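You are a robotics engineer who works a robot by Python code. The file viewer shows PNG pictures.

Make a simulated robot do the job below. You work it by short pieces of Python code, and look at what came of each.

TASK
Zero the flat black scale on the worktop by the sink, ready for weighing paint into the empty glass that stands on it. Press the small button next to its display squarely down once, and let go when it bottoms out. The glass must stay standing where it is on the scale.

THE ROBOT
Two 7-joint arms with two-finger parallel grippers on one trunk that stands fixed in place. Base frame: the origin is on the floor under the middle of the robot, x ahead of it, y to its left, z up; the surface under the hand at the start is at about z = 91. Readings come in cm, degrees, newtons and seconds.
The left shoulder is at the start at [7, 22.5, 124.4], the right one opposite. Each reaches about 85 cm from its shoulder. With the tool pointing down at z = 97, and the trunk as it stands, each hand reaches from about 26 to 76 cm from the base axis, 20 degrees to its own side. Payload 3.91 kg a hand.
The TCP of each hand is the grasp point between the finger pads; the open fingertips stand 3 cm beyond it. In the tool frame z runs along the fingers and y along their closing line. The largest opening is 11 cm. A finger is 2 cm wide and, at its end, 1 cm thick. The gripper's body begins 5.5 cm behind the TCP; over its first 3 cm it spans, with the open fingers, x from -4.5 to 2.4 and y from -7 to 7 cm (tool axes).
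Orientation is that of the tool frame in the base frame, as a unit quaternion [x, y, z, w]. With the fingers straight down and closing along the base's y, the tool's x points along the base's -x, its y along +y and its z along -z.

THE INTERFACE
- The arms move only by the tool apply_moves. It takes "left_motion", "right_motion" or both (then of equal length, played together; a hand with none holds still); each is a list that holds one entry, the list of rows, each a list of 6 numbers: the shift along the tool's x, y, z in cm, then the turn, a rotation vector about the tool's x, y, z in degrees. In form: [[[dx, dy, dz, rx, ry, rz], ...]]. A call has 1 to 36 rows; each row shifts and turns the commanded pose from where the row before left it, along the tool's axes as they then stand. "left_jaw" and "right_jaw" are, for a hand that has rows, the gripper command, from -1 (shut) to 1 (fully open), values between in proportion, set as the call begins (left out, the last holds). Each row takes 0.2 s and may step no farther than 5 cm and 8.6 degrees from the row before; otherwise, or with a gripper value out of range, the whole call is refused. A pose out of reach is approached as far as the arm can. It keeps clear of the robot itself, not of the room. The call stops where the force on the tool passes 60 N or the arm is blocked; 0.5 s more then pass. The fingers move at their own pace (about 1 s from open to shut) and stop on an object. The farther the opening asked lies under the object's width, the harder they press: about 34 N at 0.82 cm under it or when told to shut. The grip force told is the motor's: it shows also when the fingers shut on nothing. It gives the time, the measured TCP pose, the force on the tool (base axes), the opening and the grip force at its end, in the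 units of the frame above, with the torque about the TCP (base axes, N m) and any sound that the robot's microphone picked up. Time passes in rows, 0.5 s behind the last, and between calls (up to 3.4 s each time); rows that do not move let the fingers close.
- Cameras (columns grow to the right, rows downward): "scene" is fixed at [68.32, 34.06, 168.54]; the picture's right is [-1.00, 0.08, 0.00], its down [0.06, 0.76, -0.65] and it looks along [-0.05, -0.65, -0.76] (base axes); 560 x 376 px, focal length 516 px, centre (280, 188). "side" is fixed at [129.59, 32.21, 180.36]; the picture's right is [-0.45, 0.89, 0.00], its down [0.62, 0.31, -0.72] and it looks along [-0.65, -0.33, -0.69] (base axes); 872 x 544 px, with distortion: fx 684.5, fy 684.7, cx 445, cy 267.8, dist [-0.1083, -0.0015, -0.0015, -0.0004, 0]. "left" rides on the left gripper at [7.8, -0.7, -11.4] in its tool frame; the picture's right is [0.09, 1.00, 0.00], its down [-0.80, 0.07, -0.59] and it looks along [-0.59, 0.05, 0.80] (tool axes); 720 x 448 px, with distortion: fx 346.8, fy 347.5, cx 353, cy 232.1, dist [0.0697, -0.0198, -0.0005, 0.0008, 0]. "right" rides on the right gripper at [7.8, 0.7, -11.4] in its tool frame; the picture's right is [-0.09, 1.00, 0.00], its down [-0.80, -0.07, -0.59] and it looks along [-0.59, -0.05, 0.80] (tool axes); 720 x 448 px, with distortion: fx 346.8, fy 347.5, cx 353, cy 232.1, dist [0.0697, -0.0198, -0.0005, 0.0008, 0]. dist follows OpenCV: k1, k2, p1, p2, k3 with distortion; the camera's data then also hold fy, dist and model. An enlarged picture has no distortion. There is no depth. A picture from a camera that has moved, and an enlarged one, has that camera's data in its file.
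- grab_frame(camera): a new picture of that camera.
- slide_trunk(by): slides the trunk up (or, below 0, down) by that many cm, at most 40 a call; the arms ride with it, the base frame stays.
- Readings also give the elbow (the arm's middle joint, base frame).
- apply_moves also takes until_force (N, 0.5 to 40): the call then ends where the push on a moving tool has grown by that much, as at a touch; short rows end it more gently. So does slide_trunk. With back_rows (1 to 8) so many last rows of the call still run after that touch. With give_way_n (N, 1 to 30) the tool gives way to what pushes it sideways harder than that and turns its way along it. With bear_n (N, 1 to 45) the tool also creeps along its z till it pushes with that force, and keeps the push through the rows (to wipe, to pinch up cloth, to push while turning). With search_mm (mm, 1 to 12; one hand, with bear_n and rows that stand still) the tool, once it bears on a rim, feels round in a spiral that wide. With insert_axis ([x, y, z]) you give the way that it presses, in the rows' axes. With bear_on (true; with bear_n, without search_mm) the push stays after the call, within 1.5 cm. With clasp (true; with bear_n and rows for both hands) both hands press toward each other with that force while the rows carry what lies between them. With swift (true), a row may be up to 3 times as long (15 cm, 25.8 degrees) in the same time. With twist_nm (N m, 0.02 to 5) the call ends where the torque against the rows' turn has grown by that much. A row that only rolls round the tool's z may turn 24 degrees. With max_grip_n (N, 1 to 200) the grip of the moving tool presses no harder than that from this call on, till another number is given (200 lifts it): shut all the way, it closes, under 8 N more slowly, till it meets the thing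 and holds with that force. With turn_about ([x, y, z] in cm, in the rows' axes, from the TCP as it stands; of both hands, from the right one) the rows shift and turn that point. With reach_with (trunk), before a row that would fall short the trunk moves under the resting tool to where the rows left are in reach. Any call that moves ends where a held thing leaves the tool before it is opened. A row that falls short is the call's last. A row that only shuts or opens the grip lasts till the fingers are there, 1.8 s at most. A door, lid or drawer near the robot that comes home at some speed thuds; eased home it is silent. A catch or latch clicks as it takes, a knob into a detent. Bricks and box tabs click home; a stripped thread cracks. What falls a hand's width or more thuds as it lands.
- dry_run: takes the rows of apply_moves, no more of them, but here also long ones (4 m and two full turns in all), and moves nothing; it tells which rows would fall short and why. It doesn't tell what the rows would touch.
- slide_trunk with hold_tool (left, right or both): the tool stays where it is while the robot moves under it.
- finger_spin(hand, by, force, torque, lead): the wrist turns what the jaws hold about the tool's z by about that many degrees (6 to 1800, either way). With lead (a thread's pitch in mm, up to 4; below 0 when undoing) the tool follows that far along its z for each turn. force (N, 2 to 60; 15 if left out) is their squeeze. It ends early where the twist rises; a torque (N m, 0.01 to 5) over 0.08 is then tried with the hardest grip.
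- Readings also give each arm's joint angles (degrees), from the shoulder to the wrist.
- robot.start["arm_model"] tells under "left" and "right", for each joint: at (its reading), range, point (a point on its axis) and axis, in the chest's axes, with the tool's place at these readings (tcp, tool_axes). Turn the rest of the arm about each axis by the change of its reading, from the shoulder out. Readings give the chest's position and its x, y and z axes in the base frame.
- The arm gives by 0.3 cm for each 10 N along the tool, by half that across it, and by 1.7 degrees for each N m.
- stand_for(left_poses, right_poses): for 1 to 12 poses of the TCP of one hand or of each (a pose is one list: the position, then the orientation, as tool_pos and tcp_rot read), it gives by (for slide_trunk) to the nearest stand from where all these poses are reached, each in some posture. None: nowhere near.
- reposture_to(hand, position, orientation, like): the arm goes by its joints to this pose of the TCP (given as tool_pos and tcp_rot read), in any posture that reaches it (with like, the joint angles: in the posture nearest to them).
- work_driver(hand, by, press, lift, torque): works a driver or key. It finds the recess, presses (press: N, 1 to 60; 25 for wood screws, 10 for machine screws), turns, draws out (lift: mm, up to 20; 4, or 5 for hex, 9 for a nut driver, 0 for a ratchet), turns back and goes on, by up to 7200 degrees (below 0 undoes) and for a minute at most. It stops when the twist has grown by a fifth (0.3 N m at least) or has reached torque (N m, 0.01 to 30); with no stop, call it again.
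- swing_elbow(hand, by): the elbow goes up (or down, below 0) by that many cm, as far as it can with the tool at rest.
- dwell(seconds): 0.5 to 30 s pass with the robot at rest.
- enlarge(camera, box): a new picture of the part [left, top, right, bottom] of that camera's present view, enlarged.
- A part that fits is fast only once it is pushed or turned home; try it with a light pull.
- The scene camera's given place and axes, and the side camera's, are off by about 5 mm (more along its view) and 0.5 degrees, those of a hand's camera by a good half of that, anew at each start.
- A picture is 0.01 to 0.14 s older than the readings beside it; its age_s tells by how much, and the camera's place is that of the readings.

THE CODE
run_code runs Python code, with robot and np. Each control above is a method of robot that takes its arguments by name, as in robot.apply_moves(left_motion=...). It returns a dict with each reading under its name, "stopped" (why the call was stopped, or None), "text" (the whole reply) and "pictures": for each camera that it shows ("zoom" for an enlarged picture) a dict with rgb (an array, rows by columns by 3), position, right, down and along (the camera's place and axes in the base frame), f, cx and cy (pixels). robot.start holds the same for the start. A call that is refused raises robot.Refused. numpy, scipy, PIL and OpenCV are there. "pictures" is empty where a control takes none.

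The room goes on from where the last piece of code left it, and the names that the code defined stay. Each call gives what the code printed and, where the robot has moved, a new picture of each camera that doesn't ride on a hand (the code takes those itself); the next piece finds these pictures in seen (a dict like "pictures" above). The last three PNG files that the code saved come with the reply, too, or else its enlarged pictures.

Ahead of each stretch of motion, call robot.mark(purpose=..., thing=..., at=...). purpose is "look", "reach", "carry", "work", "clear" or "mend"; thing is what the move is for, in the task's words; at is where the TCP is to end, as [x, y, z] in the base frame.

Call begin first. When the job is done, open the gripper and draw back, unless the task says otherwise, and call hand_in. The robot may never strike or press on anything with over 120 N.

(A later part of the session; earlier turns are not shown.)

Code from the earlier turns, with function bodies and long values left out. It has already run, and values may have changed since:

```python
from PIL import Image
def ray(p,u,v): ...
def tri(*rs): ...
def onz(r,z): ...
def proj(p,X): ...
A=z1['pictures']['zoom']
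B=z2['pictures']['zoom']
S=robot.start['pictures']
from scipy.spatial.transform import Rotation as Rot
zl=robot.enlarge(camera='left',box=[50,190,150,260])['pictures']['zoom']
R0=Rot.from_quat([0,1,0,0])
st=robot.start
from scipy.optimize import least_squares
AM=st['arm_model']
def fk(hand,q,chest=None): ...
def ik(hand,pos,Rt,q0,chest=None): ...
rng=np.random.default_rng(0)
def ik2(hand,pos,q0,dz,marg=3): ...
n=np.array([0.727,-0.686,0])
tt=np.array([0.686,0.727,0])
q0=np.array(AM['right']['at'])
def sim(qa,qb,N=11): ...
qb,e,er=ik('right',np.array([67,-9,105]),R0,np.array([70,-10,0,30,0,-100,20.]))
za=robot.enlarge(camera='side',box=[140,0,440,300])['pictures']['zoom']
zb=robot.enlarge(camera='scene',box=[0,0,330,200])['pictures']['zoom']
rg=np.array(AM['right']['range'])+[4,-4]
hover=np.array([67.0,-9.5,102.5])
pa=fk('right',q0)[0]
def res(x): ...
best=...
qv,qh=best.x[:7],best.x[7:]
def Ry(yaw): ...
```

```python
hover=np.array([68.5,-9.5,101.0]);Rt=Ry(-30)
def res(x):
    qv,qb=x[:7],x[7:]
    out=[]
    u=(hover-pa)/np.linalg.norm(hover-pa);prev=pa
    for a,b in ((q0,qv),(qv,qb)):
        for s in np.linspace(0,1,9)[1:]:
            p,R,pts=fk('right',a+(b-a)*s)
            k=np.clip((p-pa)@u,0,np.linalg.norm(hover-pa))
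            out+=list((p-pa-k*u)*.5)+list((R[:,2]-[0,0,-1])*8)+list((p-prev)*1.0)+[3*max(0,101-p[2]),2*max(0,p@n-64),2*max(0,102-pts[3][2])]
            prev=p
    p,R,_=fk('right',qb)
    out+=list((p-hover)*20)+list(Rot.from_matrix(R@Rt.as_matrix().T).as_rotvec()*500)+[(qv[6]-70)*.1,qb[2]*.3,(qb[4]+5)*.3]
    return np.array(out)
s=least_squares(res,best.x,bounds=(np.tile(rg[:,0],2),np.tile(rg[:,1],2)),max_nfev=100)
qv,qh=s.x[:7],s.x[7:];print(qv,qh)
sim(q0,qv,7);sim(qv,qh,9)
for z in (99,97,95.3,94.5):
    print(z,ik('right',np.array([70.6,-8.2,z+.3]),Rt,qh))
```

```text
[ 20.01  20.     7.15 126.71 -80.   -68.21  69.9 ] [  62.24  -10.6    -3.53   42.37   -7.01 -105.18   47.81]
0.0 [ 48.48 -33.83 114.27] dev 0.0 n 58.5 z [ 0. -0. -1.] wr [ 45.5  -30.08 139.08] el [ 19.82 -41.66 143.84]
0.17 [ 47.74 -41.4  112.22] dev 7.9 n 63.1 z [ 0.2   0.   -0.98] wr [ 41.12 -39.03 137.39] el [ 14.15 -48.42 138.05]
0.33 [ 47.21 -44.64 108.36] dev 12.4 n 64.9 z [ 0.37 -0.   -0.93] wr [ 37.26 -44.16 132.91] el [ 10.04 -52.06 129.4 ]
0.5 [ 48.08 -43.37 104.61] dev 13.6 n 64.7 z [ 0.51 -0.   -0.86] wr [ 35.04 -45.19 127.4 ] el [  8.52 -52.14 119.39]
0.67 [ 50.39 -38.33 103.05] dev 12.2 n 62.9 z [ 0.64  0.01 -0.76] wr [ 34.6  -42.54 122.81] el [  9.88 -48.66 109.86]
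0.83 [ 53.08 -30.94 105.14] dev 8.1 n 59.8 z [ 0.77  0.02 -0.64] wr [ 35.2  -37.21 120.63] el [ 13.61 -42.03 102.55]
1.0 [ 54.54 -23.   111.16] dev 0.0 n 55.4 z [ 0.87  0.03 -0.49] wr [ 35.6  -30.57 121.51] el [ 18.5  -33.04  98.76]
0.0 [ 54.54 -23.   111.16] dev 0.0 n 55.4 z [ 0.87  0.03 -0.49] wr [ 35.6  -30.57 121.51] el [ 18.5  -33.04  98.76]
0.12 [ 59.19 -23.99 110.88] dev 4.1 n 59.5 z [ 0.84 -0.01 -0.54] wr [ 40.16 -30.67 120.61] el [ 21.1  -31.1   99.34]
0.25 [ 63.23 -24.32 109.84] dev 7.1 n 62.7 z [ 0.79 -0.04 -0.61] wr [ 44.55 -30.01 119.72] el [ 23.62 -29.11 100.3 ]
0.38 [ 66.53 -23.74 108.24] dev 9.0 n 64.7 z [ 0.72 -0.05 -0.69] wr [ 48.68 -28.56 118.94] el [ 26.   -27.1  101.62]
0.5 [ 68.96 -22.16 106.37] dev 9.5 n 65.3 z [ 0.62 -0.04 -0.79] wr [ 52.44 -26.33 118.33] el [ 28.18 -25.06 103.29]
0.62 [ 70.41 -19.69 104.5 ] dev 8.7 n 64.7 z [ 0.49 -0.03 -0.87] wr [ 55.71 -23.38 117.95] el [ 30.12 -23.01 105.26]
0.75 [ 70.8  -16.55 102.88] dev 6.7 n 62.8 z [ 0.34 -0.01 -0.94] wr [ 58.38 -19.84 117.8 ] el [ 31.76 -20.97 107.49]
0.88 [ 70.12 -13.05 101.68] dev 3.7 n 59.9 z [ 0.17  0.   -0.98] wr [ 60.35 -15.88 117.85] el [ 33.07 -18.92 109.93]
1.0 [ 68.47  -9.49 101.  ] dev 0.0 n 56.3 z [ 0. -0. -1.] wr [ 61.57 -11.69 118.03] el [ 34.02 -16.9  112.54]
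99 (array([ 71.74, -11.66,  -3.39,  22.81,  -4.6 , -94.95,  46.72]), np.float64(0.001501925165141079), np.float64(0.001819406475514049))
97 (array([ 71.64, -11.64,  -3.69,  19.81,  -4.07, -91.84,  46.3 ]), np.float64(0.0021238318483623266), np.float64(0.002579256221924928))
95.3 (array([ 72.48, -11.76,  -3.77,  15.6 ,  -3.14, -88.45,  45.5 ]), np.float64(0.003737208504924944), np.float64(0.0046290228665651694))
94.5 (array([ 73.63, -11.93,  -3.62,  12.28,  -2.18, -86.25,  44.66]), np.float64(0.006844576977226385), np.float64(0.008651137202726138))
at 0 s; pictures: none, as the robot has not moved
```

```python
hover=np.array([66.0,-11.5,103.0]);Rt=Rot.from_rotvec(np.radians(-12)*np.array([-.2,.98,0]))*Ry(-30)
G=np.array([82.5,-11.5])
def edged(e): return np.hypot(max(0,42.8-e@n),max(0,e[2]-91))
def res(x):
    qv,qb=x[:7],x[7:]
    out=[]
    u=(hover-pa)/np.linalg.norm(hover-pa);prev=pa
    for a,b in ((q0,qv),(qv,qb)):
        for s in np.linspace(0,1,9)[1:]:
            p,R,pts=fk('right',a+(b-a)*s)
            k=np.clip((p-pa)@u,0,np.linalg.norm(hover-pa))
            out+=list((p-pa-k*u)*.5)+list((R[:,2]-[0,0,-1])*8)+list((p-prev)*1.0)+[3*max(0,102-p[2]),2*max(0,p@n-64),5*max(0,14.5-edged(pts[3]))]
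            prev=p
    p,R,_=fk('right',qb)
    out+=list((p-hover)*20)+list(Rot.from_matrix(R@Rt.as_matrix().T).as_rotvec()*500)+[(qv[6]-75)*.1,qb[2]*.3,(qb[4]+5)*.3,max(0,-75-qv[4])]
    return np.array(out)
s=least_squares(res,s.x,bounds=(np.tile(rg[:,0],2),np.tile(rg[:,1],2)),max_nfev=100)
qv,qh=s.x[:7],s.x[7:];print(qv,qh)
sim(q0,qv,7);sim(qv,qh,9)
m=[];e=[]
for a,b in ((q0,qv),(qv,qh)):
    for t in np.linspace(0,1,30):
        p,R,pts=fk('right',a+(b-a)*t);e.append(edged(pts[3]))
        for c in ([0,7,3],[0,-7,3],[-4.5,7,-5.5],[-4.5,-7,-5.5]):
            w=p+R@c;m.append([np.linalg.norm(w[:2]-G)-4,w[2],-w@n])
print(np.min(m,0),min(e))
```

```text
[  5.85 -12.8   24.56 140.   -54.47 -87.85  74.91] [  47.44   -8.66   -4.62   70.97   -6.6  -107.08   45.38]
0.0 [ 48.48 -33.83 114.27] dev 0.0 n 58.5 z [ 0. -0. -1.] wr [ 45.5  -30.08 139.08] el [ 19.82 -41.66 143.84]
0.17 [ 48.94 -39.69 110.62] dev 6.9 n 62.8 z [ 0.28  0.08 -0.96] wr [ 40.46 -39.76 135.45] el [ 13.69 -49.71 135.51]
0.33 [ 49.79 -41.28 107.05] dev 10.5 n 64.5 z [ 0.54  0.11 -0.83] wr [ 35.59 -44.55 129.18] el [  8.69 -52.56 123.9 ]
0.5 [ 50.92 -39.84 105.21] dev 10.9 n 64.3 z [ 0.74  0.06 -0.67] wr [ 32.05 -44.59 122.48] el [  6.16 -49.67 111.53]
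0.67 [ 51.42 -36.85 105.44] dev 8.9 n 62.7 z [ 0.84 -0.04 -0.54] wr [ 30.01 -40.98 117.34] el [  6.44 -41.58 101.21]
0.83 [ 50.41 -33.15 106.9 ] dev 5.2 n 59.4 z [ 0.85 -0.15 -0.51] wr [ 28.93 -35.33 114.91] el [  8.82 -29.84  95.37]
1.0 [ 47.5  -28.61 108.68] dev 0.0 n 54.2 z [ 0.79 -0.15 -0.6 ] wr [ 27.93 -29.3  115.33] el [ 11.82 -16.71  95.39]
0.0 [ 47.5  -28.61 108.68] dev 0.0 n 54.2 z [ 0.79 -0.15 -0.6 ] wr [ 27.93 -29.3  115.33] el [ 11.82 -16.71  95.39]
0.12 [ 51.32 -26.71 107.52] dev 1.2 n 55.6 z [ 0.75 -0.07 -0.65] wr [ 32.4  -28.46 114.92] el [ 14.49 -16.86  95.93]
0.25 [ 54.82 -24.35 106.53] dev 1.9 n 56.6 z [ 0.71 -0.   -0.71] wr [ 36.73 -27.08 114.85] el [ 17.09 -17.01  96.71]
0.38 [ 57.9  -21.72 105.71] dev 2.0 n 57.0 z [ 0.64  0.05 -0.76] wr [ 40.82 -25.25 115.07] el [ 19.61 -17.15  97.73]
0.5 [ 60.48 -19.03 105.  ] dev 1.8 n 57.0 z [ 0.57  0.09 -0.82] wr [ 44.57 -23.11 115.51] el [ 22.02 -17.3   98.97]
0.62 [ 62.54 -16.49 104.38] dev 1.3 n 56.8 z [ 0.49  0.11 -0.87] wr [ 47.95 -20.77 116.09] el [ 24.3  -17.44 100.42]
0.75 [ 64.11 -14.29 103.84] dev 0.8 n 56.4 z [ 0.39  0.11 -0.91] wr [ 50.94 -18.39 116.73] el [ 26.43 -17.58 102.08]
0.88 [ 65.24 -12.59 103.37] dev 0.3 n 56.1 z [ 0.3   0.08 -0.95] wr [ 53.55 -16.11 117.36] el [ 28.4  -17.72 103.91]
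1.0 [ 65.99 -11.51 103.  ] dev 0.0 n 55.9 z [ 0.2   0.04 -0.98] wr [ 55.82 -14.08 117.95] el [ 30.19 -17.86 105.91]
[  6.99  98.91 -70.67] 13.833534696787005
at 0 s; pictures: none, as the robot has not moved
```

```python
lo=np.tile(rg[:,0],2).astype(float);hi=np.tile(rg[:,1],2).astype(float);lo[1]=2;hi[3]=136
s=least_squares(res,np.clip(s.x,lo+.1,hi-.1),bounds=(lo,hi),max_nfev=100)
qv,qh=s.x[:7],s.x[7:];print(qv,qh)
sim(q0,qv,7);sim(qv,qh,9)
m=[];e=[]
for a,b in ((q0,qv),(qv,qh)):
    for t in np.linspace(0,1,30):
        p,R,pts=fk('right',a+(b-a)*t);e.append(edged(pts[3]))
        for c in ([0,7,3],[0,-7,3],[-4.5,7,-5.5],[-4.5,-7,-5.5]):
            w=p+R@c;m.append([np.linalg.norm(w[:2]-G)-4,w[2],-w@n])
print(np.min(m,0),min(e))
```

```text
[  2.2    2.    18.71 136.   -49.33 -77.68  74.91] [  47.42   -8.51   -5.07   71.03   -5.35 -107.06   44.47]
0.0 [ 48.48 -33.83 114.27] dev 0.0 n 58.5 z [ 0. -0. -1.] wr [ 45.5  -30.08 139.08] el [ 19.82 -41.66 143.84]
0.17 [ 49.01 -39.49 110.47] dev 6.8 n 62.7 z [ 0.26  0.07 -0.96] wr [ 41.04 -39.22 135.42] el [ 14.28 -49.15 136.47]
0.33 [ 49.82 -41.15 106.59] dev 10.6 n 64.4 z [ 0.5   0.11 -0.86] wr [ 36.62 -44.02 129.39] el [  9.51 -52.46 126.24]
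0.5 [ 51.01 -39.7  104.2 ] dev 11.2 n 64.3 z [ 0.69  0.09 -0.71] wr [ 33.26 -44.48 122.87] el [  6.61 -51.07 114.97]
0.67 [ 51.95 -36.49 103.96] dev 9.1 n 62.8 z [ 0.82  0.01 -0.58] wr [ 31.24 -41.44 117.6 ] el [  6.02 -45.19 104.73]
0.83 [ 51.82 -32.56 105.5 ] dev 5.2 n 60.0 z [ 0.86 -0.08 -0.51] wr [ 30.2  -36.23 114.77] el [  7.46 -35.75  97.48]
1.0 [ 50.1  -28.29 107.95] dev 0.0 n 55.8 z [ 0.83 -0.12 -0.54] wr [ 29.42 -30.37 114.71] el [ 10.06 -24.24  94.62]
0.0 [ 50.1  -28.29 107.95] dev 0.0 n 55.8 z [ 0.83 -0.12 -0.54] wr [ 29.42 -30.37 114.71] el [ 10.06 -24.24  94.62]
0.12 [ 53.4  -27.63 106.39] dev 2.2 n 57.8 z [ 0.79 -0.1  -0.61] wr [ 33.46 -29.69 114.  ] el [ 13.02 -23.45  95.04]
0.25 [ 56.47 -26.24 104.99] dev 3.6 n 59.1 z [ 0.73 -0.06 -0.68] wr [ 37.44 -28.47 113.63] el [ 15.92 -22.66  95.77]
0.38 [ 59.22 -24.27 103.84] dev 4.4 n 59.7 z [ 0.66 -0.02 -0.75] wr [ 41.28 -26.78 113.62] el [ 18.72 -21.87  96.8 ]
0.5 [ 61.55 -21.86 103.  ] dev 4.5 n 59.7 z [ 0.59  0.01 -0.81] wr [ 44.89 -24.68 113.96] el [ 21.39 -21.08  98.12]
0.62 [ 63.4  -19.2  102.51] dev 4.0 n 59.3 z [ 0.5   0.04 -0.86] wr [ 48.19 -22.24 114.61] el [ 23.9  -20.29  99.71]
0.75 [ 64.75 -16.47 102.36] dev 3.0 n 58.4 z [ 0.41  0.06 -0.91] wr [ 51.13 -19.57 115.54] el [ 26.22 -19.49 101.56]
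0.88 [ 65.6  -13.86 102.53] dev 1.6 n 57.2 z [ 0.31  0.06 -0.95] wr [ 53.66 -16.77 116.67] el [ 28.32 -18.71 103.63]
1.0 [ 65.99 -11.5  103.  ] dev 0.0 n 55.9 z [ 0.2   0.04 -0.98] wr [ 55.78 -13.96 117.95] el [ 30.19 -17.92 105.9 ]
[  6.99  97.55 -70.81] 13.863098270326695
at 0 s; pictures: none, as the robot has not moved
```

```python
pv,Rv,_=fk('right',qv);ph,Rh,_=fk('right',qh)
off=np.array([.4,0,-.3])
robot.mark(purpose='reach',thing='the small button next to the display of the scale',at=[71.1,-8.2,97.5])
r=robot.reposture_to(hand='right',position=(pv+off).tolist(),orientation=Rot.from_matrix(Rv).as_quat().tolist(),like=qv.tolist())
print(r['text'])
if not r['stopped'] and np.abs(np.array(r['right_joint angles'])-qv).max()<15:
    r=robot.reposture_to(hand='right',position=(ph+off).tolist(),orientation=Rot.from_matrix(Rh).as_quat().tolist(),like=qh.tolist())
    print(r['text'])
H1=robot.grab_frame(camera='right')['pictures']['right'];Image.fromarray(H1['rgb']).save('h1.png')
```

```text
clock: 3.9
left_tool_pos: [54.57, 18.42, 112.81]
left_tcp_rot: [0.0, 1.0, 0.0, -0.001]
left_contact_force: [-0.1, 0.1, -0.4]
left_torque: [-0.01, -0.02, 0.0]
left_grip_width: 10.96
left_finger_force: 0.1
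left_joint angles: [126.1, 27.3, -119.5, 82.2, -83.8, 32.6, 138.4]
left_elbow: [29.67, 34.55, 139.7]
right_tool_pos: [50.7, -28.29, 107.85]
right_tcp_rot: [0.293, 0.828, 0.094, 0.469]
right_contact_force: [-0.6, -0.6, 0.6]
right_torque: [-0.02, -0.03, 0.02]
right_grip_width: 11.0
right_finger_force: 0.0
right_joint angles: [19.9, 65.6, -12.5, 134.8, -68.2, -55.5, 155.8]
right_elbow: [13.29, -49.67, 113.01]
trunk travel left (down, up): [-73.9, 20.1]
chest position: [0.4, -0.08, 124.37]
chest axes: [[1.0, 0.0, -0.0038], [0.0, 1.0, 0.0007], [0.0038, -0.0007, 1.0]]
at 4 s; pictures: scene, side, h1.png
```

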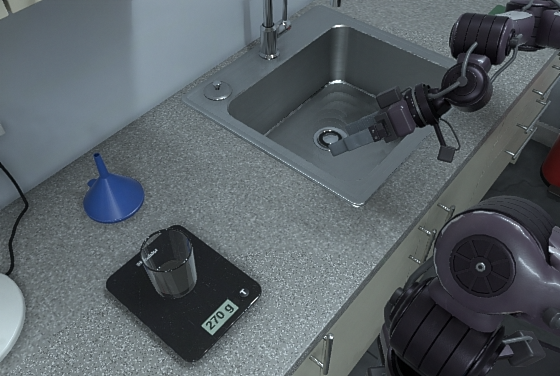

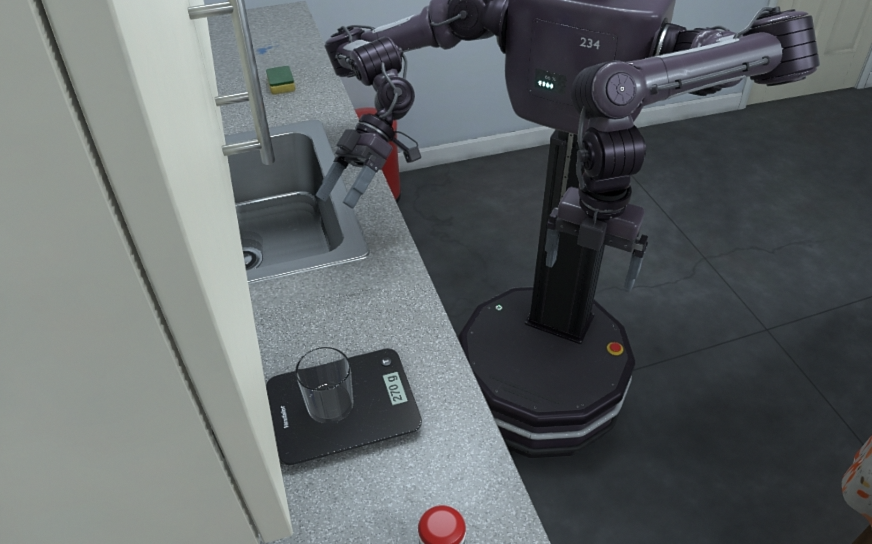

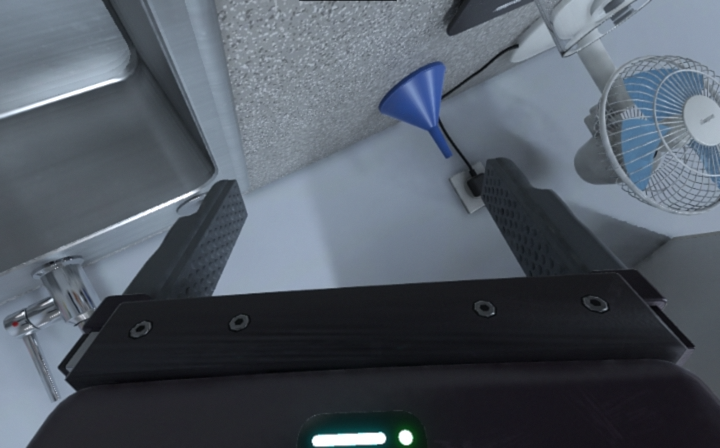

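```python
def rows_to(p0,R0_,p1,R1,N,ease=False):
    p0=np.array(p0,float);p1=np.array(p1,float);rv=(R0_.inv()*R1).as_rotvec()
    ss=np.linspace(0,1,N+1)
    if ease: ss=.4*ss+.6*(3*ss**2-2*ss**3)
    out=[]
    for a,b in zip(ss[:-1],ss[1:]):
        Ra=R0_*Rot.from_rotvec(rv*a)
        out.append([float(x) for x in np.r_[Ra.inv().apply((p1-p0)*(b-a)),np.degrees(rv*(b-a))]])
    return out
pc=np.array(r['right_tool_pos']);Rc=Rot.from_quat(r['right_tcp_rot'])
for yaw in (-30,-16,0):
    rows=rows_to(pc,Rc,[70.5,-8.5,98.5],Ry(yaw),14,True)+rows_to([70.5,-8.5,98.5],Ry(yaw),[71.1,-8.2,96.5],Ry(yaw),2)+[[0,0,.5,0,0,0]]*4
    print(yaw,robot.dry_run(right_motion=[rows])['text'])
qc=np.array(r['right_joint angles']);sim(qc,qh)
```

```text
-30 right hand would fall short: row 5, 13, 14 (row 5: joint 5, 7 at its end (1 is at the shoulder); short by 1.3 cm and 3.0 degrees; the last pose is in reach with the trunk moved by -5.0 cm; with reach_with the robot looks for a place from which the rows are in reach)
-16 right hand would fall short: row 12, 13, 14, 15, 16 (row 12: the arm can't take that pose from this posture; short by 0.7 cm and 2.0 degrees; the last pose is in reach with the trunk moved by -5.0 cm; with reach_with the robot looks for a place from which the rows are in reach)
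0 right hand would fall short: row 12, 13, 14, 15, 16 (row 12: the arm can't take that pose from this posture; short by 0.6 cm and 1.0 degrees; the last pose is in reach with the trunk moved by -5.0 cm; with reach_with the robot looks for a place from which the rows are in reach)
0.0 [ 50.07 -28.27 108.  ] dev 0.0 n 55.8 z [ 0.83 -0.12 -0.54] wr [ 31.89 -30.76 123.56] el [ 13.21 -49.69 113.13]
0.1 [ 54.24 -28.99 110.41] dev 4.5 n 59.3 z [ 0.87 -0.16 -0.47] wr [ 34.64 -31.57 123.3 ] el [ 15.05 -47.82 110.33]
0.2 [ 57.74 -30.1  112.11] dev 8.4 n 62.6 z [ 0.87 -0.21 -0.44] wr [ 37.38 -32.09 122.84] el [ 17.06 -45.54 107.93]
0.3 [ 60.66 -31.18 112.86] dev 11.3 n 65.5 z [ 0.86 -0.27 -0.44] wr [ 40.12 -32.2  122.19] el [ 19.16 -42.88 105.97]
0.4 [ 63.07 -31.78 112.62] dev 13.2 n 67.6 z [ 0.82 -0.31 -0.49] wr [ 42.85 -31.77 121.38] el [ 21.29 -39.89 104.5 ]
0.5 [ 65.01 -31.51 111.49] dev 14.0 n 68.9 z [ 0.76 -0.32 -0.56] wr [ 45.56 -30.7  120.5 ] el [ 23.35 -36.61 103.53]
0.6 [ 66.5  -30.07 109.73] dev 13.7 n 69.0 z [ 0.69 -0.3  -0.66] wr [ 48.18 -28.91 119.62] el [ 25.28 -33.1  103.06]
0.7 [ 67.47 -27.29 107.66] dev 12.2 n 67.8 z [ 0.59 -0.25 -0.76] wr [ 50.64 -26.34 118.83] el [ 27.   -29.41 103.1 ]
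0.8 [ 67.81 -23.15 105.64] dev 9.4 n 65.2 z [ 0.48 -0.17 -0.86] wr [ 52.82 -22.97 118.24] el [ 28.43 -25.61 103.61]
0.9 [ 67.36 -17.8  104.  ] dev 5.3 n 61.2 z [ 0.35 -0.07 -0.93] wr [ 54.59 -18.82 117.93] el [ 29.51 -21.76 104.56]
1.0 [ 65.99 -11.5  103.  ] dev 0.0 n 55.9 z [ 0.2   0.04 -0.98] wr [ 55.78 -13.96 117.95] el [ 30.19 -17.92 105.9 ]
at 4 s; pictures: scene, side
```

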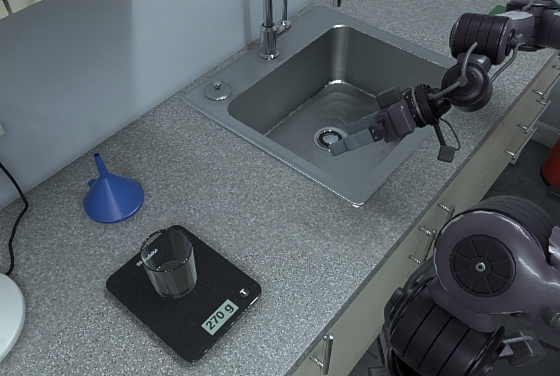

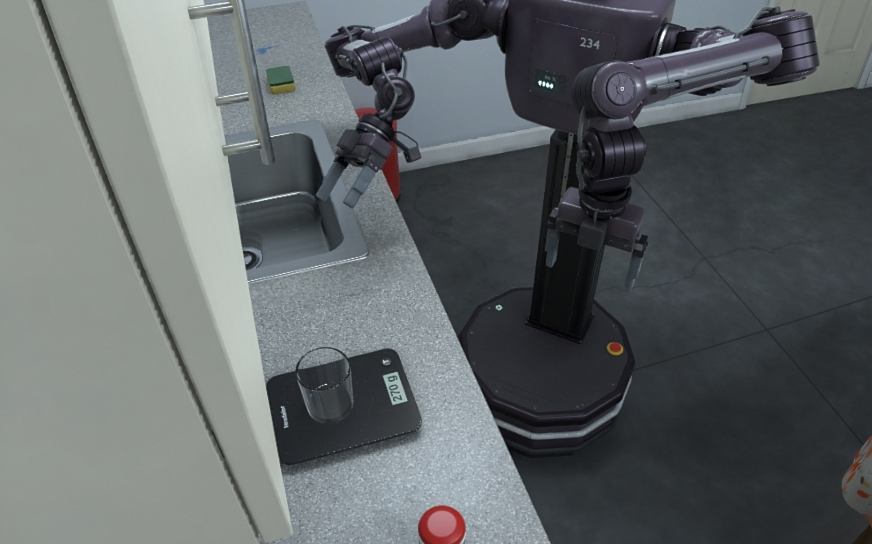

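```python
def path_rows(poses):
    out=[]
    for (p0,Ra),(p1,Rb) in zip(poses[:-1],poses[1:]):
        out.append([float(x) for x in np.r_[Ra.inv().apply(np.array(p1)-p0),np.degrees((Ra.inv()*Rb).as_rotvec())]])
    return out
def approach(pe,Re,N,pw,yawlate=0):
    P=[];pe=np.array(pe);rv=(Rc.inv()*Rot.from_euler('z',-yawlate,degrees=True)*Re).as_rotvec()
    c=pc*.4+pe*.6;c[2]=103
    for s in np.linspace(0,1,N+1):
        s=.4*s+.6*(3*s*s-2*s**3)
        P.append(((1-s)**2*pc+2*s*(1-s)*c+s*s*pe,Rot.from_euler('z',yawlate*s**3,degrees=True)*Rc*Rot.from_rotvec(rv*(s**pw))))
    return path_rows(P)
for yaw,yl in ((-30,-20),(-16,0),(0,0)):
  for N in (18,28):
    for pw in (1,1.5):
        pe=[71.1,-8.2,97.5]
        rows=approach(pe,Ry(yaw),N,pw,yl)+[[0,0,.5,0,0,0]]*6
        print(yaw,N,pw,robot.dry_run(right_motion=[rows])['text'][:200])
```

```text
-30 18 1 right hand would fall short: row 16, 17, 18 (row 16: joint 3 at its end (1 is at the shoulder); short by 1.1 cm and 3.0 degrees; the last pose is in reach with the trunk moved by -5.0 cm; with reach_w
-30 18 1.5 right hand would fall short: row 16 (row 16: joint 4 at its end (1 is at the shoulder); short by 0.9 cm and 3.0 degrees; the last pose is in reach with the trunk moved by -5.0 cm; with reach_with the 
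-30 28 1 right hand would fall short: row 23, 25, 26, 27, 28, 33 (row 23: joint 5 at its end (1 is at the shoulder); short by 0.8 cm and 2.0 degrees; the last pose is in reach with the trunk moved by -5.0 cm; 
-30 28 1.5 right hand would fall short: row 24 (row 24: joint 4 at its end (1 is at the shoulder); short by 0.7 cm and 2.0 degrees; the last pose is in reach with the trunk moved by -5.0 cm; with reach_with the 
-16 18 1 right hand would fall short: row 16, 17, 18 (row 16: joint 3 at its end (1 is at the shoulder); short by 1.0 cm and 2.0 degrees; the last pose is in reach with the trunk moved by -5.0 cm; with reach_w
-16 18 1.5 every row is in reach
-16 28 1 right hand would fall short: row 23, 25, 26, 27, 28, 34 (row 23: the arm can't take that pose from this posture; short by 0.5 cm and 1.0 degrees; the last pose is in reach with the trunk moved by -5.0
-16 28 1.5 right hand would fall short: row 24, 25, 27, 28, 32 (row 24: the arm can't take that pose from this posture; short by 0.7 cm and 2.0 degrees; the last pose is in reach with the trunk moved by -5.0 cm;
0 18 1 right hand would fall short: row 16, 17, 18 (row 16: joint 3 at its end (1 is at the shoulder); short by 0.8 cm and 2.0 degrees; the last pose is in reach with the trunk moved by -5.0 cm; with reach_w
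0 18 1.5 every row is in reach
0 28 1 right hand would fall short: row 25, 26, 27, 28, 33 (row 25: joint 3 at its end (1 is at the shoulder); short by 0.8 cm and 2.0 degrees; the last pose is in reach with the trunk moved by -5.0 cm; with
0 28 1.5 right hand would fall short: row 24, 25, 27, 28, 32 (row 24: the arm can't take that pose from this posture; short by 0.6 cm and 2.0 degrees; the last pose is in reach with the trunk moved by -5.0 cm;
at 4 s; pictures: scene, side
```

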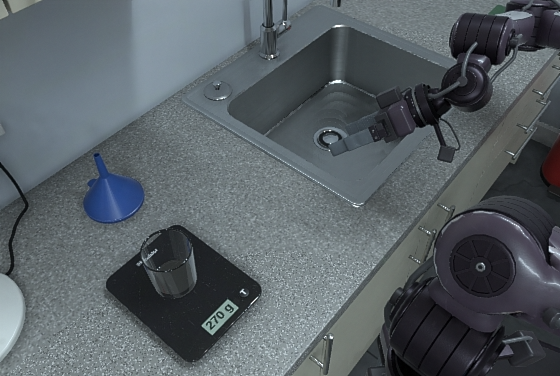

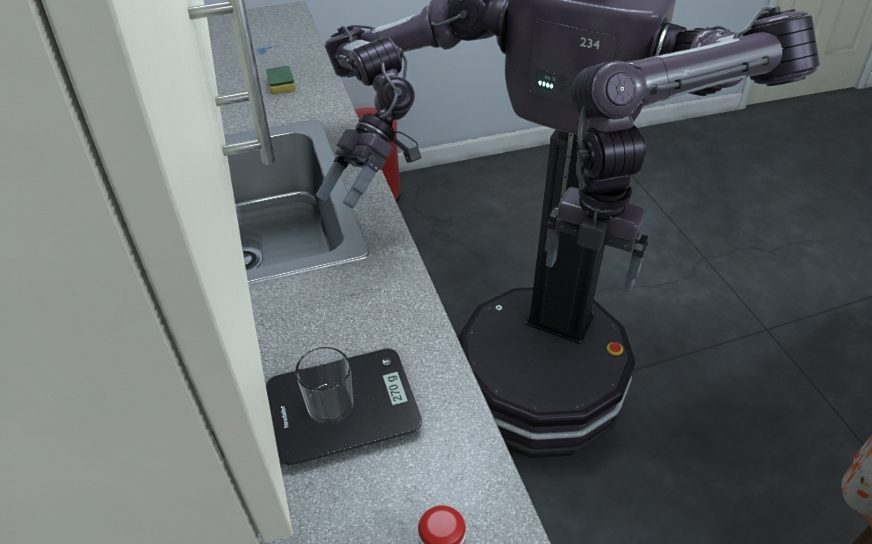

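```python
def Rl(yaw,lean): return Rot.from_rotvec(np.radians(-lean)*np.array([-.2,.98,0]))*Ry(yaw)
for lean in (0,2,4,6):
  for N in (14,16,18,22,28):
    for pw in (1.2,1.5,1.8):
        rows=approach([71.1,-8.2,97.5],Rl(-16,lean),N,pw,0)
        dn=[float(x) for x in Rl(-16,lean).inv().apply([0,0,-.4])]+[0,0,0]
        print(lean,N,pw,round(np.linalg.norm(np.array(rows)[:,3:],axis=1).max(),1),robot.dry_run(right_motion=[rows+[dn]*7])['text'][:150].replace('right hand would fall short','').replace('(1 is at the shoulder)',''))
u=proj(S['scene'],pc);print(u)
za=robot.enlarge(camera='scene',box=[int(u[0]-40),int(u[1]-30),int(u[0]+50),int(u[1]+30)])['pictures']['zoom'];Image.fromarray(za['rgb']).save('a.png')
u=proj(S['side'],pc)
zb=robot.enlarge(camera='side',box=[int(u[0]-70),int(u[1]-55),int(u[0]+70),int(u[1]+35)])['pictures']['zoom'];Image.fromarray(zb['rgb']).save('b.png')
for sgn in (1,-1):
    w=pc+Rc.apply([0,sgn*5.5,3]);print(proj(za,w),proj(zb,w),proj(H1,w))
```

```text
0 14 1.2 6.0 : row 13, 14, 17 (row 13: joint 3 at its end ; short by 1.3 cm and 4.0 degrees; the last pose is in r
0 14 1.5 6.6 : row 12 (row 12: the arm can't take that pose from this posture; short by 0.8 cm and 3.0 degrees; the last pose is in reac
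0 14 1.8 7.2 every row is in reach
0 16 1.2 5.3 : row 15, 16, 23 (row 15: joint 3 at its end ; short by 1.2 cm and 3.0 degrees; the last pose is in r
0 16 1.5 5.8 : row 23 (row 23: the arm is stretched; short by 0.5 cm and 0.0 degrees; the last pose is in reach with the trunk moved by 
0 16 1.8 6.3 every row is in reach
0 18 1.2 4.7 : row 15 (row 15: joint 5 at its end ; short by 0.7 cm and 2.0 degrees; the last pose is in reach wit
0 18 1.5 5.2 every row is in reach
0 18 1.8 5.6 every row is in reach
0 22 1.2 3.9 : row 20, 21, 22, 27 (row 20: joint 3 at its end ; short by 0.9 cm and 3.0 degrees; the last pose is 
0 22 1.5 4.2 every row is in reach
0 22 1.8 4.6 every row is in reach
0 28 1.2 3.0 : row 25, 26, 27, 28, 34 (row 25: joint 3 at its end ; short by 0.6 cm and 2.0 degrees; the last pose
0 28 1.5 3.3 : row 24, 25, 27, 28, 34 (row 24: the arm can't take that pose from this posture; short by 0.7 cm and 2.0 degrees; the last
0 28 1.8 3.6 every row is in reach
2 14 1.2 5.8 : row 12, 14, 17 (row 12: the arm can't take that pose from this posture; short by 0.7 cm and 2.0 degrees; another posture 
2 14 1.5 6.4 every row is in reach
2 14 1.8 7.0 every row is in reach
2 16 1.2 5.1 every row is in reach
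2 16 1.5 5.6 : row 14 (row 14: joint 4 at its end ; short by 0.5 cm and 2.0 degrees; another posture of the arm re
2 16 1.8 6.1 every row is in reach
2 18 1.2 4.6 : row 17, 18 (row 17: joint 3 at its end ; short by 1.2 cm and 3.0 degrees; another posture of the ar
2 18 1.5 5.0 : row 16 (row 16: the arm can't take that pose from this posture; short by 1.1 cm and 3.0 degrees; another posture of the a
2 18 1.8 5.4 every row is in reach
2 22 1.2 3.7 : row 19 (row 19: the arm can't take that pose from this posture; short by 0.9 cm and 3.0 degrees; another posture of the a
2 22 1.5 4.1 every row is in reach
2 22 1.8 4.5 every row is in reach
2 28 1.2 2.9 : row 24, 27, 28 (row 24: the arm can't take that pose from this posture; short by 0.7 cm and 2.0 degrees; another posture 
2 28 1.5 3.2 every row is in reach
2 28 1.8 3.5 every row is in reach
4 14 1.2 5.7 every row is in reach
4 14 1.5 6.2 every row is in reach
4 14 1.8 6.8 every row is in reach
4 16 1.2 5.0 : row 14 (row 14: joint 4 at its end ; short by 0.5 cm and 1.0 degrees; another posture of the arm re
4 16 1.5 5.5 every row is in reach
4 16 1.8 5.9 every row is in reach
4 18 1.2 4.4 : row 16 (row 16: the arm can't take that pose from this posture; short by 1.1 cm and 3.0 degrees; another posture of the a
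4 18 1.5 4.8 every row is in reach
4 18 1.8 5.3 every row is in reach
4 22 1.2 3.6 every row is in reach
4 22 1.5 4.0 every row is in reach
4 22 1.8 4.3 every row is in reach
4 28 1.2 2.8 every row is in reach
4 28 1.5 3.1 every row is in reach
4 28 1.8 3.4 every row is in reach
6 14 1.2 5.5 every row is in reach
6 14 1.5 6.0 every row is in reach
6 14 1.8 6.5 every row is in reach
6 16 1.2 4.8 : row 16 (row 16: joint 3 at its end ; short by 1.0 cm and 2.0 degrees; another posture of the arm re
6 16 1.5 5.3 every row is in reach
6 16 1.8 5.7 every row is in reach
6 18 1.2 4.3 : row 16 (row 16: the arm can't take that pose from this posture; short by 0.8 cm and 2.0 degrees; another posture of the a
6 18 1.5 4.7 every row is in reach
6 18 1.8 5.1 every row is in reach
6 22 1.2 3.5 : row 20, 23 (row 20: the arm can't take that pose from this posture; short by 0.8 cm and 2.0 degrees; another posture of t
6 22 1.5 3.8 every row is in reach
6 22 1.8 4.2 every row is in reach
6 28 1.2 2.8 every row is in reach
6 28 1.5 3.0 every row is in reach
6 28 1.8 3.3 every row is in reach
[355.46 134.07]
[104.54 286.17] [470.  442.6] [473.47 180.05]
[197.53 174.18] [317.02 404.83] [239.19 198.18]
at 4 s; pictures: scene, side, a.png, b.png
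```

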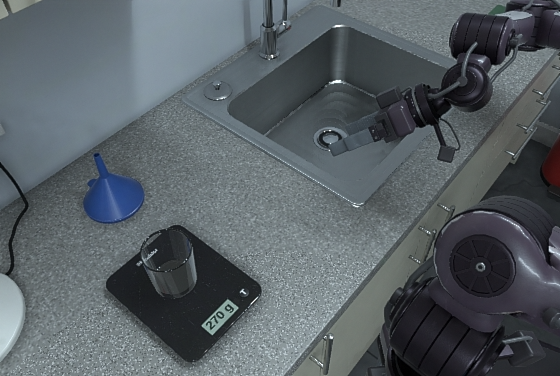

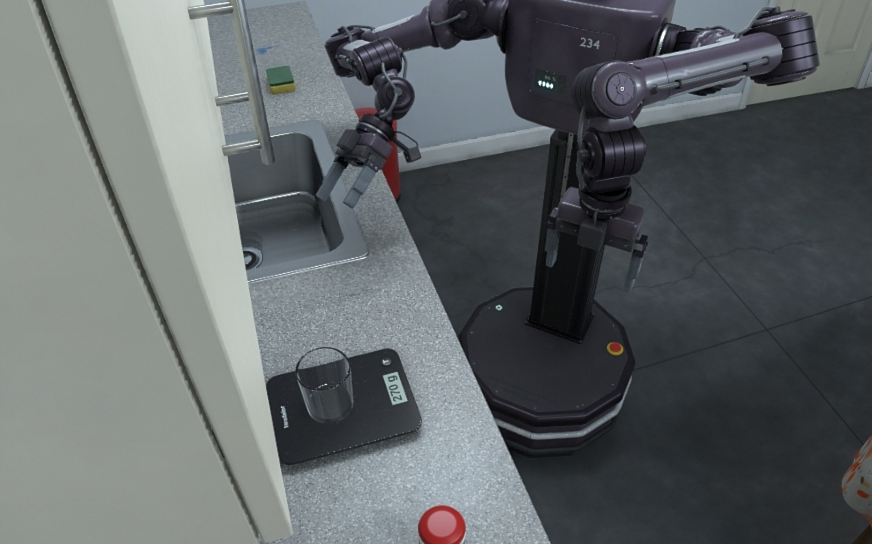

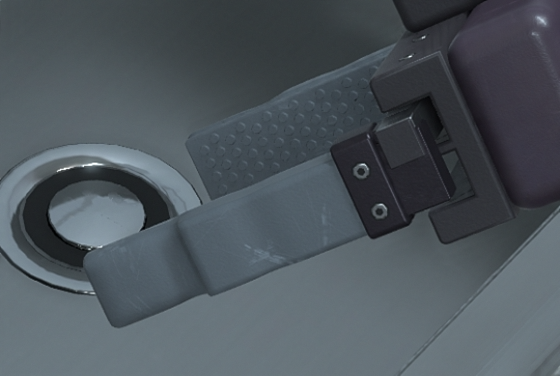

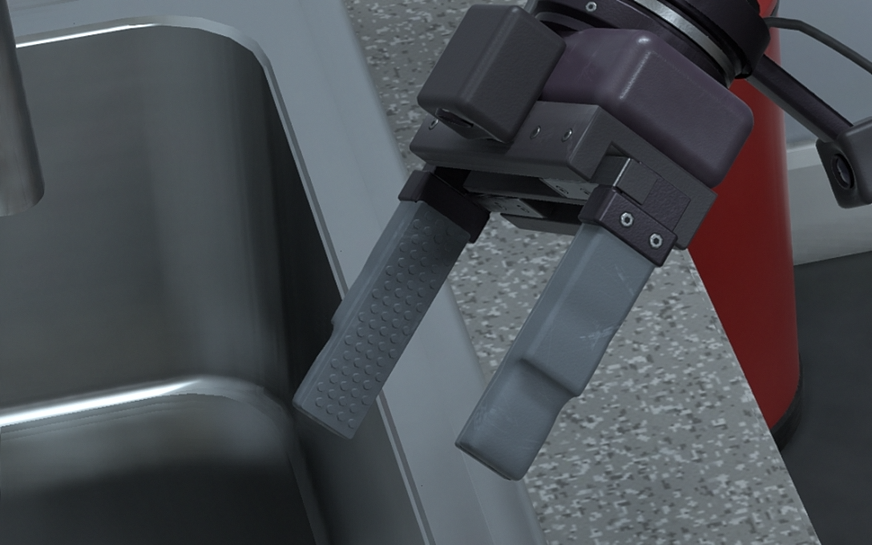

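```python
Re=Rl(-16,2);pe=np.array([71.0,-8.2,97.5])
rows=approach(pe,Re,20,1.8,0)
dn=[float(x) for x in Re.inv().apply([0,0,-.4])]+[0,0,0]
t=robot.dry_run(right_motion=[rows+[dn]*7])['text'];print(t)
if 'every row' in t:
    robot.mark(purpose='reach',thing='the small button next to the display of the scale',at=pe.tolist())
    r=robot.apply_moves(right_motion=[rows],right_jaw=-1);print(r['text'])
    H2=robot.grab_frame(camera='right')['pictures']['right'];Image.fromarray(H2['rgb']).save('h2.png')
    u=proj(H2,[71.1,-8.2,92.4]);print(u)
    Z2=robot.enlarge(camera='right',box=[int(u[0]-80),int(u[1]-60),int(u[0]+160),int(u[1]+90)])['pictures']['zoom'];Image.fromarray(Z2['rgb']).save('a.png')
    zb=robot.enlarge(camera='side',box=[310,310,460,410])['pictures']['zoom'];Image.fromarray(zb['rgb']).save('b.png')
```

```text
every row is in reach
clock: 9.6
left_tool_pos: [54.58, 18.61, 112.84]
left_tcp_rot: [0.0, 1.0, 0.0, -0.001]
left_contact_force: [0.5, 0.2, -0.1]
left_torque: [-0.02, -0.02, 0.0]
left_grip_width: 10.96
left_finger_force: 0.0
left_joint angles: [126.3, 27.6, -119.3, 82.8, -83.8, 32.4, 138.7]
left_elbow: [29.61, 34.93, 139.99]
right_tool_pos: [71.24, -8.18, 97.3]
right_tcp_rot: [0.143, 0.99, 0.005, 0.014]
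right_contact_force: [-0.1, -0.6, -1.2]
right_torque: [-0.01, -0.01, 0.03]
right_grip_width: 0.01
right_finger_force: 26.2
right_joint angles: [77.7, -8.8, -4.4, 10.1, -31.3, -85.3, 57.3]
right_elbow: [36.25, -17.46, 120.12]
right joints allow a turn about the tool's z of: [170.0, -220.0]
trunk travel left (down, up): [-73.9, 20.1]
chest position: [0.61, 0.1, 124.39]
chest axes: [[1.0, 0.0, -0.0054], [0.0, 1.0, -0.0006], [0.0054, 0.0006, 1.0]]
[346.38 160.52]
at 10 s; pictures: scene, side, h2.png, a.png, b.png
```

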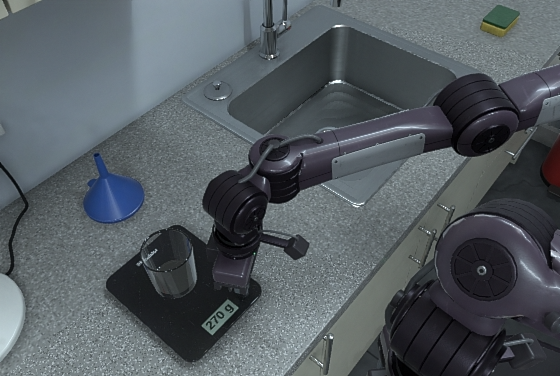

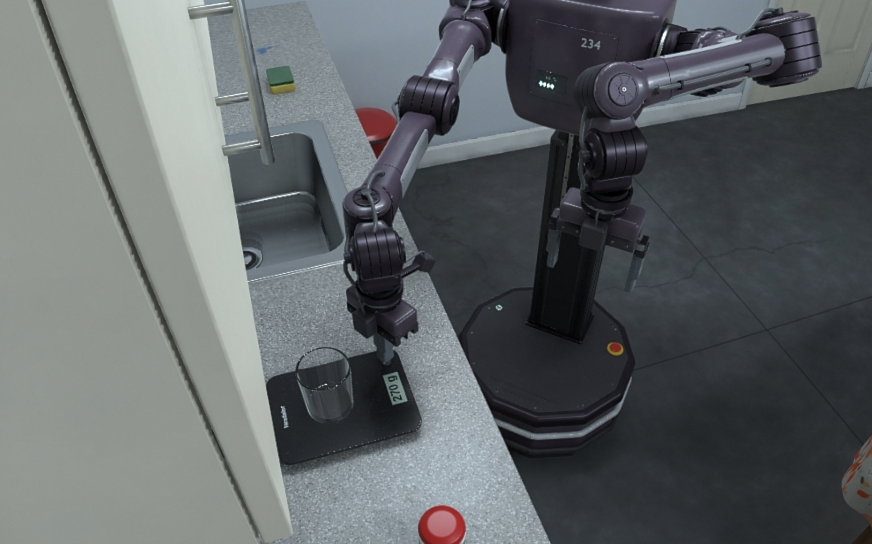

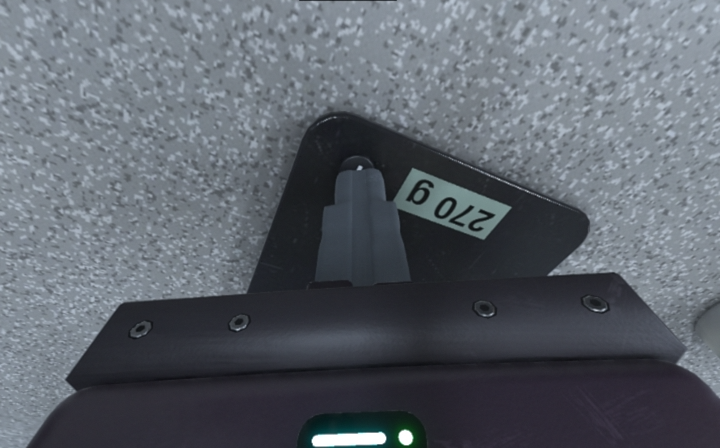

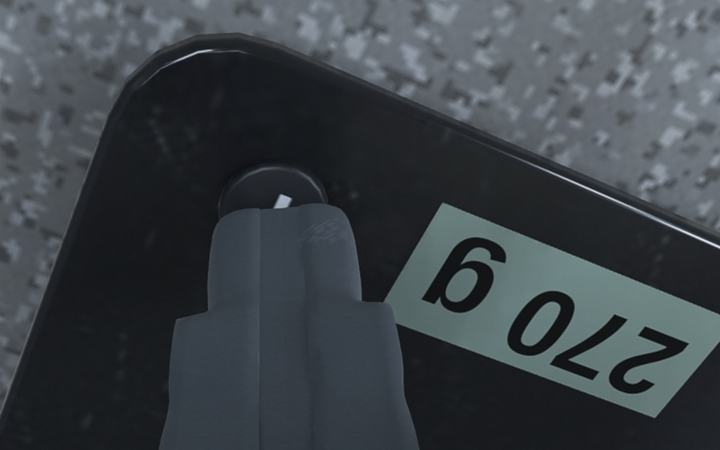

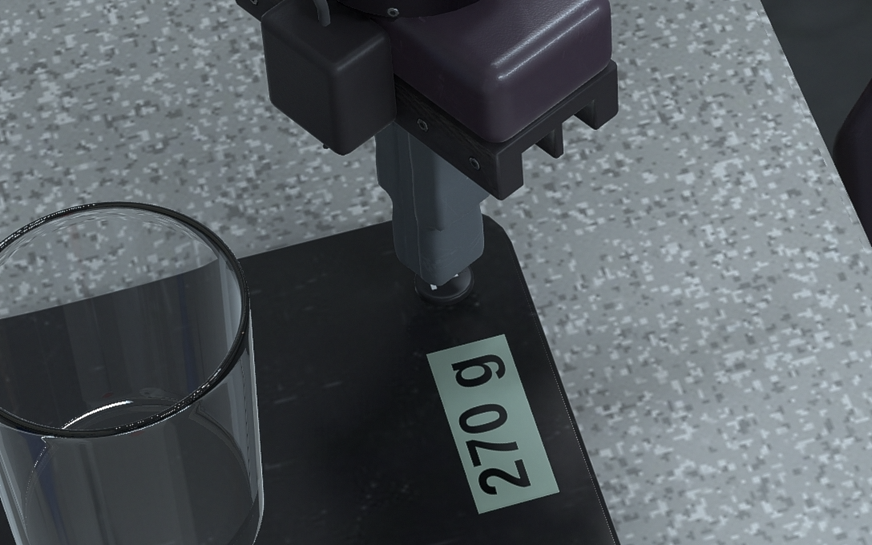

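```python
pc=np.array(r['right_tool_pos']);Rc=Rot.from_quat(r['right_tcp_rot'])
print('tip near edge predicted',proj(Z2,pc+Rc.apply([1,0,3])),proj(Z2,pc+Rc.apply([1,.9,3])),proj(Z2,pc+Rc.apply([1,-.9,3])),proj(Z2,pc+Rc.apply([1,0,0])))
print('side corners',[proj(zb,pc+Rc.apply([a,b,3])) for a in (1,-1) for b in (.8,-.8)])
rb=ray(Z2,273,208)
print(tri(rb,ray(zl,318,222)),tri(rb,ray(A,316,155.5)),tri(rb,ray(B,413.5,158.5)),tri(rb,ray(zl,318,222),ray(A,316,155.5),ray(B,413.5,158.5)))
print('d1',tri(ray(Z2,379,315),ray(zl,427,342)),tri(ray(Z2,379,315),ray(B,395,243)))
print('d2',tri(ray(Z2,443,203),ray(zl,498,271)),tri(ray(Z2,443,203),ray(B,482,222)))
print('d4',tri(ray(Z2,656,418),ray(B,452,420)))
for z in (92,92.4,92.8,93.2): print(z,onz(rb,z),np.linalg.norm(onz(ray(Z2,443,203),z)-onz(ray(Z2,656,418),z)),np.linalg.norm(onz(ray(B,482,222),z)-onz(ray(B,452,420),z)))
print('tip',pc+Rc.apply([0,0,3]))
zc=robot.enlarge(camera='scene',box=[200,255,290,315])['pictures']['zoom'];Image.fromarray(zc['rgb']).save('c.png')
```

```text
tip near edge predicted [244.16 187.52] [304.36 182.55] [184.32 192.46] [240.93 290.93]
side corners [array([475.9, 235.4]), array([439.36, 207.6 ]), array([426.97, 272.57]), array([390.43, 244.22])]
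(array([71.26, -7.86, 93.06]), [0.19, 0.19]) (array([71.05, -7.65, 93.79]), [0.05, 0.05]) (array([71.52, -7.81, 92.92]), [0.02, 0.02]) (array([71.29, -7.94, 92.9 ]), [0.25, 0.13, 0.27, 0.2])
d1 (array([73.78, -6.87, 93.12]), [0.26, 0.26]) (array([74.21, -6.82, 92.92]), [0.02, 0.02])
d2 (array([72.18, -5.26, 93.  ]), [0.25, 0.25]) (array([72.52, -5.15, 92.85]), [0.04, 0.04])
d4 (array([78.46, -2.6 , 92.98]), [0.01, 0.01])
92 [71.99 -7.98 92.  ] 6.939340699699738 6.429594056959865
92.4 [71.79 -7.92 92.4 ] 6.77172377458622 6.4004877008848995
92.8 [71.59 -7.85 92.8 ] 6.6041068494727035 6.371381344809949
93.2 [71.39 -7.78 93.2 ] 6.4364899243591855 6.342274988734996
tip [71.33 -8.16 94.3 ]
at 10 s; pictures: c.png
```

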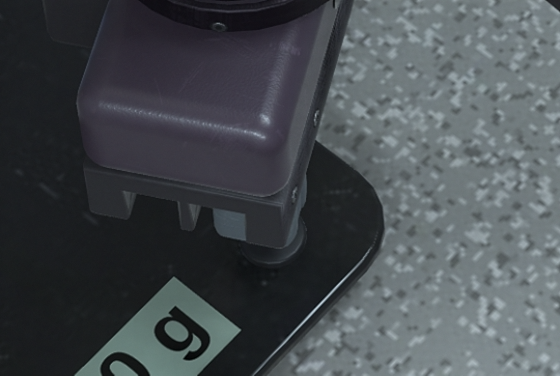

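```python
def corr(p,uv_tip,Xtip,uv):
    o,d=ray(p,*uv_tip);Y=o+d*((Xtip-o)@d);sh=Xtip-Y
    o2,d2=ray(p,*uv);return (o2+sh,d2),sh
r1,s1=corr(Z2,(282,206),pc+Rc.apply([1,0,2.9]),(273,208))
ub=proj(zb,onz(ray(B,413.5,158.5),92.9));print(ub)
r2,s2=corr(zb,(437,286),pc+Rc.apply([-1,.8,2.9]),ub)
print(s1,s2,tri(r1,r2))
for z in (92.5,93,93.4): print(z,onz(r1,z),onz(r2,z))
```

```text
[443.28 277.52]
[-0.39 -0.45 -0.12] [-0.17 -0.43  0.31] (array([71.11, -8.32, 92.88]), [0.06, 0.06])
92.5 [71.28 -8.33 92.5 ] [70.86 -8.56 92.5 ]
93 [71.03 -8.25 93.  ] [71.19 -8.33 93.  ]
93.4 [70.83 -8.18 93.4 ] [71.46 -8.15 93.4 ]
at 10 s; pictures: none, as the robot has not moved
```

```python
def row(d): return [float(x) for x in Rc.inv().apply(d)]+[0,0,0]
down=[row([-.1,-.05,-.35])]*2+[row([0,0,-.25])]+[row([0,0,-.14])]*13
back=[row([0,0,.8]),row([0,0,1.0]),row([-.2,0,.8])]
t1=robot.dry_run(right_motion=[down+back])['text'];t2=robot.dry_run(right_motion=[down[:9]+back])['text'];print(t1,t2)
if 'every row' in t1 and 'every row' in t2:
    robot.mark(purpose='work',thing='the small button next to the display of the scale',at=[71.05,-8.28,95.7])
    r=robot.apply_moves(right_motion=[down+back],until_force=7,back_rows=3);print(r['text'])
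    zb=robot.enlarge(camera='side',box=[270,320,440,430])['pictures']['zoom'];Image.fromarray(zb['rgb']).save('b.png')
    H3=robot.grab_frame(camera='right')['pictures']['right'];Image.fromarray(H3['rgb']).save('h3.png')
```

```text
every row is in reach every row is in reach
clock: 13.7
left_tool_pos: [54.59, 18.61, 112.83]
left_tcp_rot: [0.0, 1.0, 0.0, -0.001]
left_contact_force: [-1.1, 0.0, 0.0]
left_torque: [-0.04, 0.03, -0.01]
left_grip_width: 10.96
left_finger_force: 0.1
left_joint angles: [126.2, 27.6, -119.3, 82.7, -83.9, 32.5, 138.7]
left_elbow: [29.56, 35.1, 140.08]
right_tool_pos: [70.55, -8.37, 98.51]
right_tcp_rot: [0.143, 0.99, 0.005, 0.014]
right_contact_force: [0.6, -0.2, -0.3]
right_torque: [-0.02, 0.03, 0.03]
right_grip_width: 0.01
right_finger_force: 26.9
right_joint angles: [69.2, -9.2, -0.6, 26.9, -31.7, -95.0, 56.8]
right_elbow: [35.43, -17.9, 115.69]
right joints allow a turn about the tool's z of: [180.0, -240.0]
a touch in row 10; it went on from row 17
trunk travel left (down, up): [-73.9, 20.1]
chest position: [0.6, 0.1, 124.37]
chest axes: [[1.0, 0.0, -0.0053], [0.0, 1.0, -0.0007], [0.0053, 0.0007, 1.0]]
heard: click
at 14 s; pictures: scene, side, b.png, h3.png
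```

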